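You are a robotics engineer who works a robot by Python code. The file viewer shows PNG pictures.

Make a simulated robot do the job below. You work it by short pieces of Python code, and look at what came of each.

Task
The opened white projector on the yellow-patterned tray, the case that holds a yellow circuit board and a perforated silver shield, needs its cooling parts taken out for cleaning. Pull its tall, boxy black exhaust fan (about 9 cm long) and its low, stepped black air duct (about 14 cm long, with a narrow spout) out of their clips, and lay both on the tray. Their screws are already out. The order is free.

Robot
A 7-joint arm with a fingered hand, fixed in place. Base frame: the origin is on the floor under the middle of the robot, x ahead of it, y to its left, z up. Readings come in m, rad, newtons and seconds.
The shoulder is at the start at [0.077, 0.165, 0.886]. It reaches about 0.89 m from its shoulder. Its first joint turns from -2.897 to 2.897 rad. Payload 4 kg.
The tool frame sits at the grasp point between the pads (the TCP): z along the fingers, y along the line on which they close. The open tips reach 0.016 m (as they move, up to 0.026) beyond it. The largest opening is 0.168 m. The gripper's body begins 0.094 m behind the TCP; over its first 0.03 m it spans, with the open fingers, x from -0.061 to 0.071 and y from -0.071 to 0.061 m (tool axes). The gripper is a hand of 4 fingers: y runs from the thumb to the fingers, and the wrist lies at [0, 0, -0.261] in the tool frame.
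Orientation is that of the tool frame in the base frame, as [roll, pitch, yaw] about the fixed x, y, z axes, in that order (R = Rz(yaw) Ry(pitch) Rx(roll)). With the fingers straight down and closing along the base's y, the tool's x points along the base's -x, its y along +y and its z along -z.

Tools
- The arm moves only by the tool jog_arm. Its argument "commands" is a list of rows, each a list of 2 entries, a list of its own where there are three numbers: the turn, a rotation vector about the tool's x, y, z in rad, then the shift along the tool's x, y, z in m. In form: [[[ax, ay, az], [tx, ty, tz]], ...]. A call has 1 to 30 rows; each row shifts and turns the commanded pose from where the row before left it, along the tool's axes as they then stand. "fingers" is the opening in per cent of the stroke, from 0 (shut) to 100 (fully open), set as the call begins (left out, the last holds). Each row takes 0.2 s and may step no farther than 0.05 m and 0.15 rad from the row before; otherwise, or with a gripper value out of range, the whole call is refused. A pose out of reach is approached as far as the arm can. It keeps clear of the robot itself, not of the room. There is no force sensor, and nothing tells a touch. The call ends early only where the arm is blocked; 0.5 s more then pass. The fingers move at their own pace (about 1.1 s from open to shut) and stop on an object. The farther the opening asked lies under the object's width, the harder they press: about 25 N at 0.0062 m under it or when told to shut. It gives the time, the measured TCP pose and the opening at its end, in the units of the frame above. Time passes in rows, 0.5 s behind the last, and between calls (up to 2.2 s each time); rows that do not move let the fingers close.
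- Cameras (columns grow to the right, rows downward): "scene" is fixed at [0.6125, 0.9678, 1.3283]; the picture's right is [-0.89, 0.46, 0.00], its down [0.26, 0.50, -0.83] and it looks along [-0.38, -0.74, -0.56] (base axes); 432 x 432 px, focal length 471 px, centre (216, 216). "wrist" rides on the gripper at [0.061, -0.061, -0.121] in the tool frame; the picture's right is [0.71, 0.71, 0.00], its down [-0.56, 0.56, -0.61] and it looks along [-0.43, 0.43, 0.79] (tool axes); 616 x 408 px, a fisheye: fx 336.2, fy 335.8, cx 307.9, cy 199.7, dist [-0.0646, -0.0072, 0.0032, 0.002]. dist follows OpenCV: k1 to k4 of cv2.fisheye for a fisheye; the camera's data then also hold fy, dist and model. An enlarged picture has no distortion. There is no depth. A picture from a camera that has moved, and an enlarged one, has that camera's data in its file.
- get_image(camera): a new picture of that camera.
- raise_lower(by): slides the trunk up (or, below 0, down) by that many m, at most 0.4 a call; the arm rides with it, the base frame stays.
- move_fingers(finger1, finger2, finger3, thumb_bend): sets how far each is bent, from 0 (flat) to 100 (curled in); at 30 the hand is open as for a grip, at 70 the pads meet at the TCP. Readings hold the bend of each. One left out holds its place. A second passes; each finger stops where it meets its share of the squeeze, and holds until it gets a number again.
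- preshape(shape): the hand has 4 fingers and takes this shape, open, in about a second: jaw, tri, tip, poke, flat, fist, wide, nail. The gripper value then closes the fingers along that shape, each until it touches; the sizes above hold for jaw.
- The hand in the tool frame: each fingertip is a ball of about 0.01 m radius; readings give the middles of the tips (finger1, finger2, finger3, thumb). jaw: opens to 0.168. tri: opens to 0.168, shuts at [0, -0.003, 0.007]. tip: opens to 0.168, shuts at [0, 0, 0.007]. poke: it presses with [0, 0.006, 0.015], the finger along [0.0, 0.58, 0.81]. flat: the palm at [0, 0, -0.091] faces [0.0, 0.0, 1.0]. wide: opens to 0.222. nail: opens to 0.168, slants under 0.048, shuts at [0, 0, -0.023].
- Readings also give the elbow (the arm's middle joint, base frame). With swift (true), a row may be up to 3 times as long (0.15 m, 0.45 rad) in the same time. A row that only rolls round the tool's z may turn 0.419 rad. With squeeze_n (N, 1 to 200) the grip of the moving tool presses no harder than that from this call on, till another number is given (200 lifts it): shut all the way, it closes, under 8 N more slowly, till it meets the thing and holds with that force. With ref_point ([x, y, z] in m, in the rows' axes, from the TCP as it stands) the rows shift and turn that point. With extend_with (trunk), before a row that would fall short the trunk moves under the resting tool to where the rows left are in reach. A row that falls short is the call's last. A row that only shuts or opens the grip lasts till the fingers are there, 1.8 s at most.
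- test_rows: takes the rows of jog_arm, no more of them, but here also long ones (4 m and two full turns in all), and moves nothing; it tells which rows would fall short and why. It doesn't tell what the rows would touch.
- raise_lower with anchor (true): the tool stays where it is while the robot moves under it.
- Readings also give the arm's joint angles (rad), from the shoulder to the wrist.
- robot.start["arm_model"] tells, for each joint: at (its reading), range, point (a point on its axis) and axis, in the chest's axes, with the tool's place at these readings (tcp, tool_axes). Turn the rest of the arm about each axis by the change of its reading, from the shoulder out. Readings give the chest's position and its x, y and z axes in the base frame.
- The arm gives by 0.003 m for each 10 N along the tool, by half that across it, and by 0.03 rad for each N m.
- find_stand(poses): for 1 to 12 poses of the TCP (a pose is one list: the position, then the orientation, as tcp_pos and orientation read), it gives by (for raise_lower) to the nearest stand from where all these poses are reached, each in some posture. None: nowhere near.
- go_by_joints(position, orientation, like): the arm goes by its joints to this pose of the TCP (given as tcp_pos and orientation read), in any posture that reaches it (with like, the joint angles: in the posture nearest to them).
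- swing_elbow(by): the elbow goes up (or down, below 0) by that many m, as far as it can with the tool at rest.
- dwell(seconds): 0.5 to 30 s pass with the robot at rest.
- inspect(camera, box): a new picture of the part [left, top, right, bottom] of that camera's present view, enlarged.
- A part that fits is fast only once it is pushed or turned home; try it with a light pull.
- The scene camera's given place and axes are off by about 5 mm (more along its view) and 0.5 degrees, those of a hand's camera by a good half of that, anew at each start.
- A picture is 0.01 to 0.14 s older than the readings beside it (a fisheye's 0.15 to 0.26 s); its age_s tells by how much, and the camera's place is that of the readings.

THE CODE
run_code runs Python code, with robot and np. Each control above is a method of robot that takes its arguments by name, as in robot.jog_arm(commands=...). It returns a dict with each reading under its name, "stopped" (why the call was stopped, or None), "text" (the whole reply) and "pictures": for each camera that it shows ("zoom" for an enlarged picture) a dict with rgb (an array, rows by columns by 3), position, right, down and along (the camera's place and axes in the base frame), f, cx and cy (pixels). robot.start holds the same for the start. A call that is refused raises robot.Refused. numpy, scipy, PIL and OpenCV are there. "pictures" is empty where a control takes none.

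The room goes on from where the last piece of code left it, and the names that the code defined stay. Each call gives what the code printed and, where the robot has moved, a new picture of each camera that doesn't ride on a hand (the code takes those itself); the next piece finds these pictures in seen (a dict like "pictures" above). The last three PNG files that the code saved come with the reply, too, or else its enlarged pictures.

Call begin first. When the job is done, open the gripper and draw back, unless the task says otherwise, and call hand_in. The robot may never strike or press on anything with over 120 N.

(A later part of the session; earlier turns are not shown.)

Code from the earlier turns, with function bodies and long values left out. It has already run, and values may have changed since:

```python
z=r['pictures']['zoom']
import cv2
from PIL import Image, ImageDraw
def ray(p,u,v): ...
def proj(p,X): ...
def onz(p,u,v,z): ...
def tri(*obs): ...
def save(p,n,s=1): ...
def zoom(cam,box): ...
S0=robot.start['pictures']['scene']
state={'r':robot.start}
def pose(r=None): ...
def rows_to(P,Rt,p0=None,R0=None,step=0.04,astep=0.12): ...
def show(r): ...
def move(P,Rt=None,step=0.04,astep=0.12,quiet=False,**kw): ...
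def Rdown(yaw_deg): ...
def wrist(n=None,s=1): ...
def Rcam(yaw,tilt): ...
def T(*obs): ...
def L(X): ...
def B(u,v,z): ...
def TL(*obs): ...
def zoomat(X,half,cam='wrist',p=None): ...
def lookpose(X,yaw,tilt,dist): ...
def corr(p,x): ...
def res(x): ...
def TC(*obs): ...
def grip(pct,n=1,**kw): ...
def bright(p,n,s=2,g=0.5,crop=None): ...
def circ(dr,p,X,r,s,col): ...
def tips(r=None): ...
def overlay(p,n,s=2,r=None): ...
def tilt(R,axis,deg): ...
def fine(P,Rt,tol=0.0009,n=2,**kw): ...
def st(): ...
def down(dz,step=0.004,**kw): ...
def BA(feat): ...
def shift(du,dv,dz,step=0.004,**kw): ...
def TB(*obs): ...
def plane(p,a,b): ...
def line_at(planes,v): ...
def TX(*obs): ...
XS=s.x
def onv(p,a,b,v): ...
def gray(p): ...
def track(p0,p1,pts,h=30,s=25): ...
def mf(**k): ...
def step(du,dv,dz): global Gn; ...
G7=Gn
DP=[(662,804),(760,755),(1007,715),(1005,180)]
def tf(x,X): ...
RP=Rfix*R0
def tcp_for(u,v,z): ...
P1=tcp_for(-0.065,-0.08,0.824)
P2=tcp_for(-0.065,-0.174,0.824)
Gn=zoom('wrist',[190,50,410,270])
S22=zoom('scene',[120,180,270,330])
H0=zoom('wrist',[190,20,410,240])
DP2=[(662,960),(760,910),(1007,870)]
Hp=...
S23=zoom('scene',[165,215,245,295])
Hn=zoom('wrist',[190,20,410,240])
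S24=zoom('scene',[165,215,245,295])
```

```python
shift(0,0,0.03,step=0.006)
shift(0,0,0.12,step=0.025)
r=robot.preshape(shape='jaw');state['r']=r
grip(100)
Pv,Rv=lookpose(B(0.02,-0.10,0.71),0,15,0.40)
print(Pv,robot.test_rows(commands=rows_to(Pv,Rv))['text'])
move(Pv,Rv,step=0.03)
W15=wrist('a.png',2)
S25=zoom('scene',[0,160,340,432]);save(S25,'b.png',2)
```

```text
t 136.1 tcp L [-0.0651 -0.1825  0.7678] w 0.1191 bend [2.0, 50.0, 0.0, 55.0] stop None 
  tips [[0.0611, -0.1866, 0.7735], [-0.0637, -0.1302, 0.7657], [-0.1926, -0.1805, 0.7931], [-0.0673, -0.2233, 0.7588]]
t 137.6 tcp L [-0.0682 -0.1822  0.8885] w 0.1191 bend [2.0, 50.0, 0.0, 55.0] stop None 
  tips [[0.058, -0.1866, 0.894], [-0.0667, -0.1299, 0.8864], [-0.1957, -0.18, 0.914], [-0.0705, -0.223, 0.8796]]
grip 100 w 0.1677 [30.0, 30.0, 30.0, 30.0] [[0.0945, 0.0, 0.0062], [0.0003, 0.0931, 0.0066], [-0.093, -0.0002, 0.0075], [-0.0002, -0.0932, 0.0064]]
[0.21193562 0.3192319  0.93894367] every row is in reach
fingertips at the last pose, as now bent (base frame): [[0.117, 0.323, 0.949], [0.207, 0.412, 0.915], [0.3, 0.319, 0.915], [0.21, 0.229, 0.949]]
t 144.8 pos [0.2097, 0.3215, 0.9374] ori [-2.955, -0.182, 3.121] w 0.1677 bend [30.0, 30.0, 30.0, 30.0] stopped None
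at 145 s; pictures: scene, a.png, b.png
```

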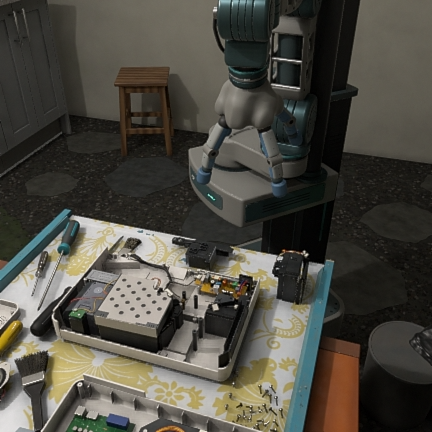

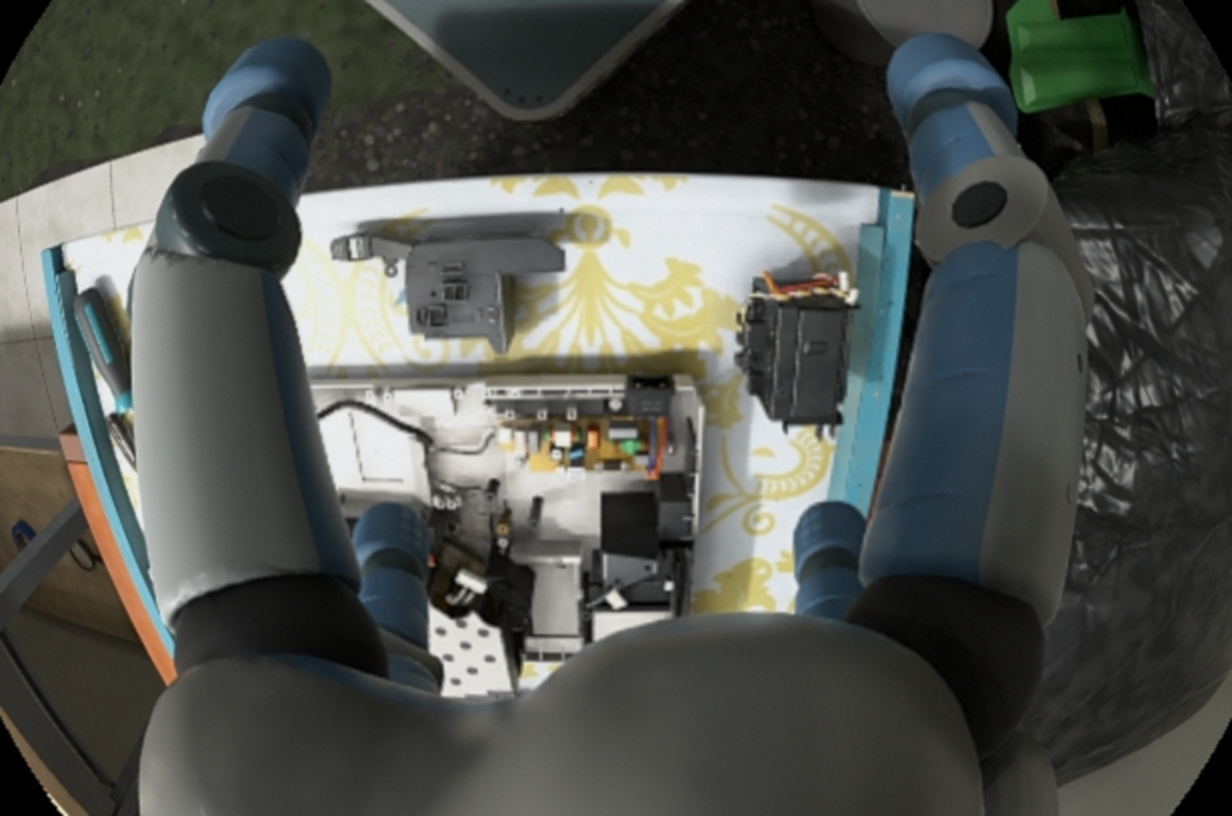

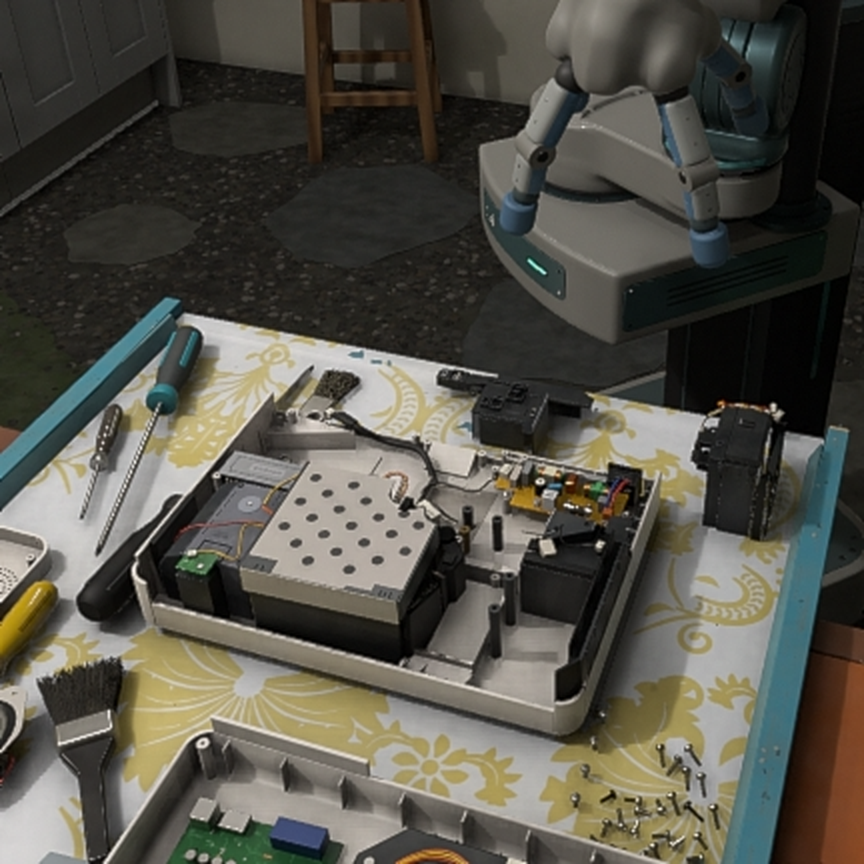

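```python
Pb=np.array([0.12,0.42,1.02]);Rb=Rdown(0)
print(robot.test_rows(commands=rows_to(Pb,Rb))['text'])
move(Pb,Rb,step=0.03)
r=robot.dwell(seconds=3);state['r']=r
zE=zoom('scene',[40,220,280,420]);zS=z
zEc=corr(zE,XS)
for n,uv,h in [('shield',(165,190),0.778),('corner',(95,145),0.76),('AC',(368,152),0.735),('frontleft',(70,217),0.76)]:
    t=track(zS,zE,[(uv[0]*2,uv[1]*2)],h=14,s=10)[0]
    print(n,t,(L(onz(zEc,uv[0]+t[0],uv[1]+t[1],h))-L(onz(zEc,*uv,h))).round(4))
SE=robot.get_image(camera='scene')['pictures']['scene']
a=np.hstack([S0['rgb'][190:,:370],SE['rgb'][190:,:370]]);Image.fromarray(a).resize((1480,484),Image.LANCZOS).save('a.png')
d=np.abs(cv2.GaussianBlur(gray(S0),(3,3),0)-cv2.GaussianBlur(gray(SE),(3,3),0));Image.fromarray(np.clip(d*3,0,255).astype(np.uint8)).resize((864,864)).save('b.png')
save(zoom('scene',[160,210,340,390]),'c.png',2)
```

```text
every row is in reach
fingertips at the last pose, as now bent (base frame): [[0.026, 0.42, 1.015], [0.12, 0.513, 1.014], [0.213, 0.421, 1.014], [0.12, 0.326, 1.015]]
t 147.0 pos [0.1204, 0.421, 1.0206] ori [-3.137, 0.005, 3.141] w 0.1677 bend [30.0, 30.0, 30.0, 30.0] stopped None
shield (-9, -10, 0.97) [-0.0137 -0.0094  0.    ]
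corner (0, 1, 0.96) [0.0008 0.0014 0.    ]
AC (1, 2, 0.97) [0.0018 0.0027 0.    ]
frontleft (-1, 1, 0.96) [-0.0002  0.0014  0.    ]
at 150 s; pictures: scene, a.png, b.png, c.png
```

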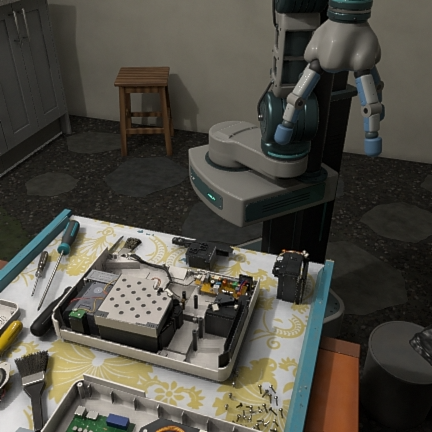

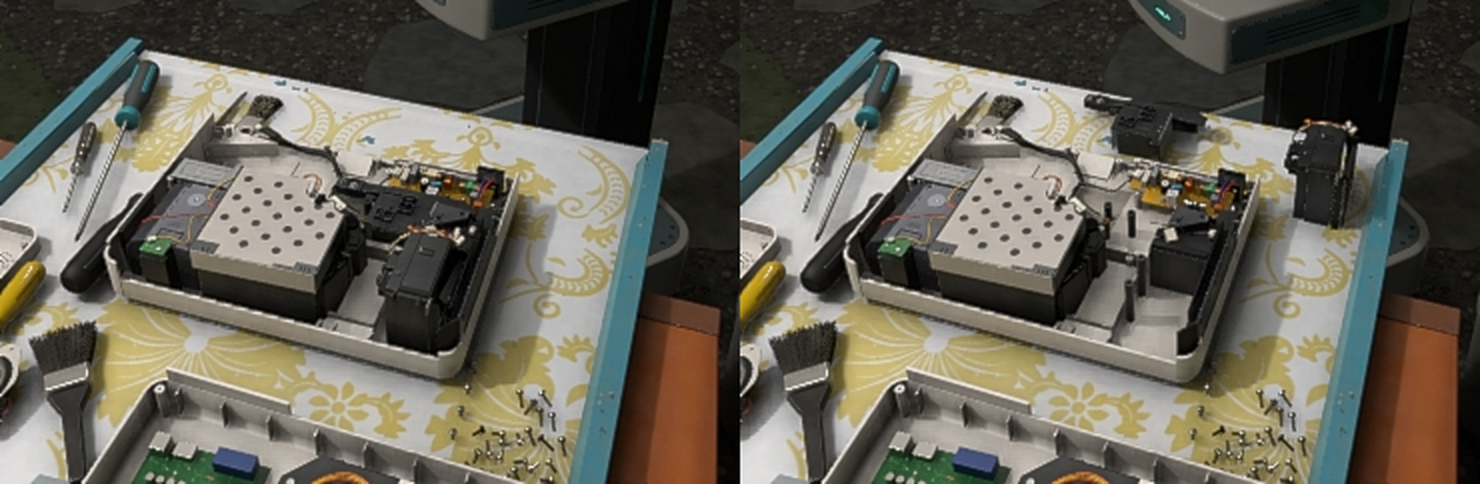

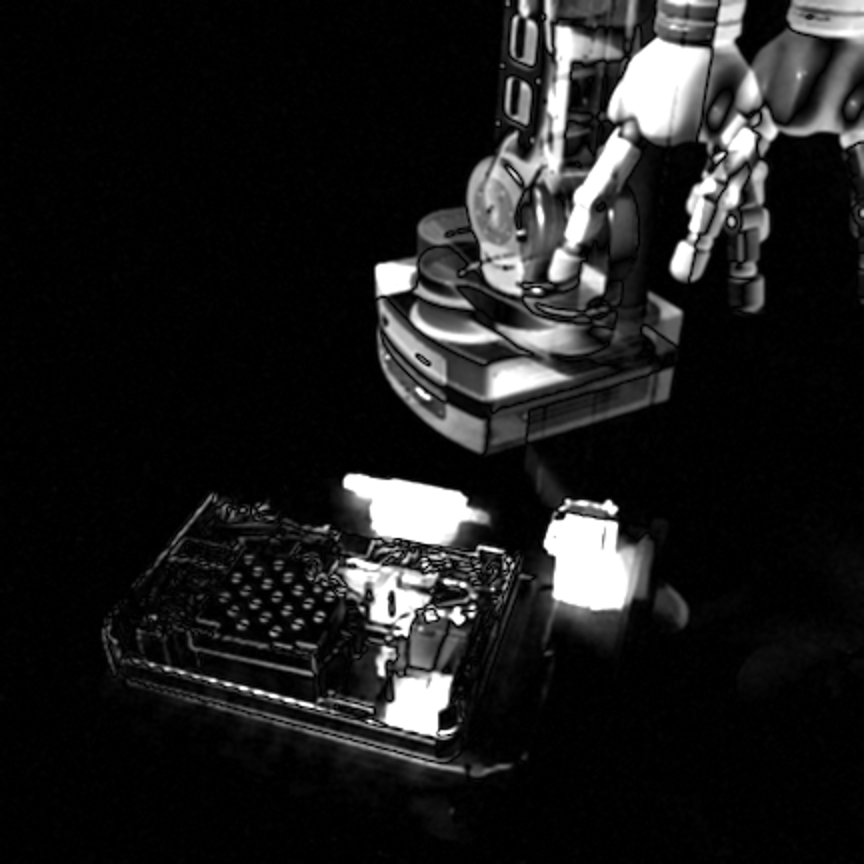

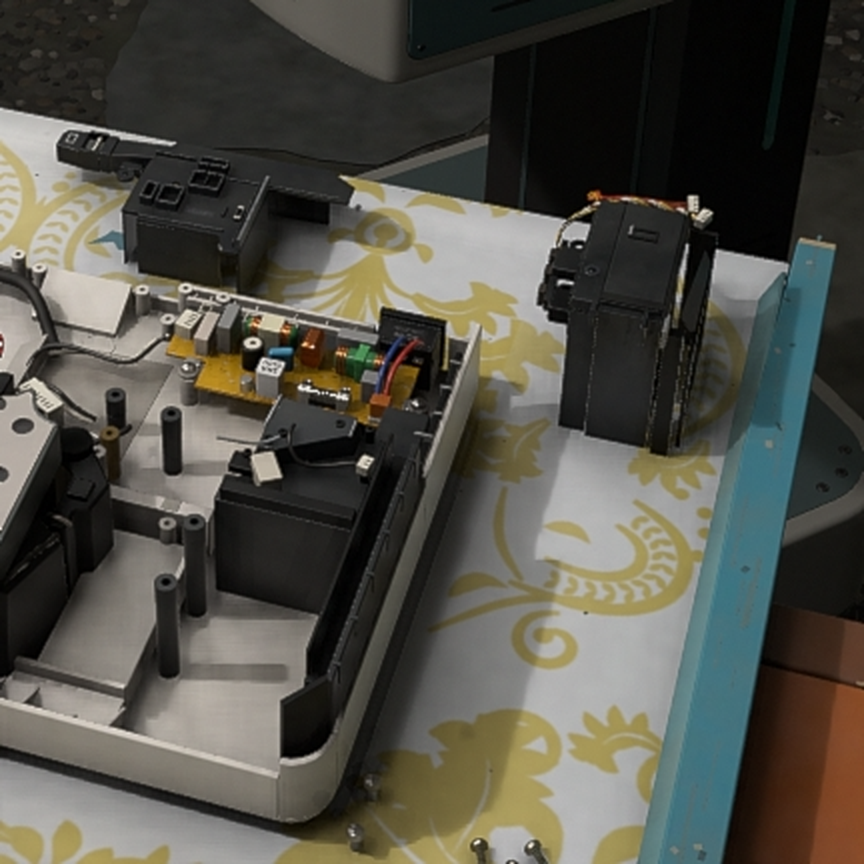

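Request:
hand_in()

```text
Handed in.
```

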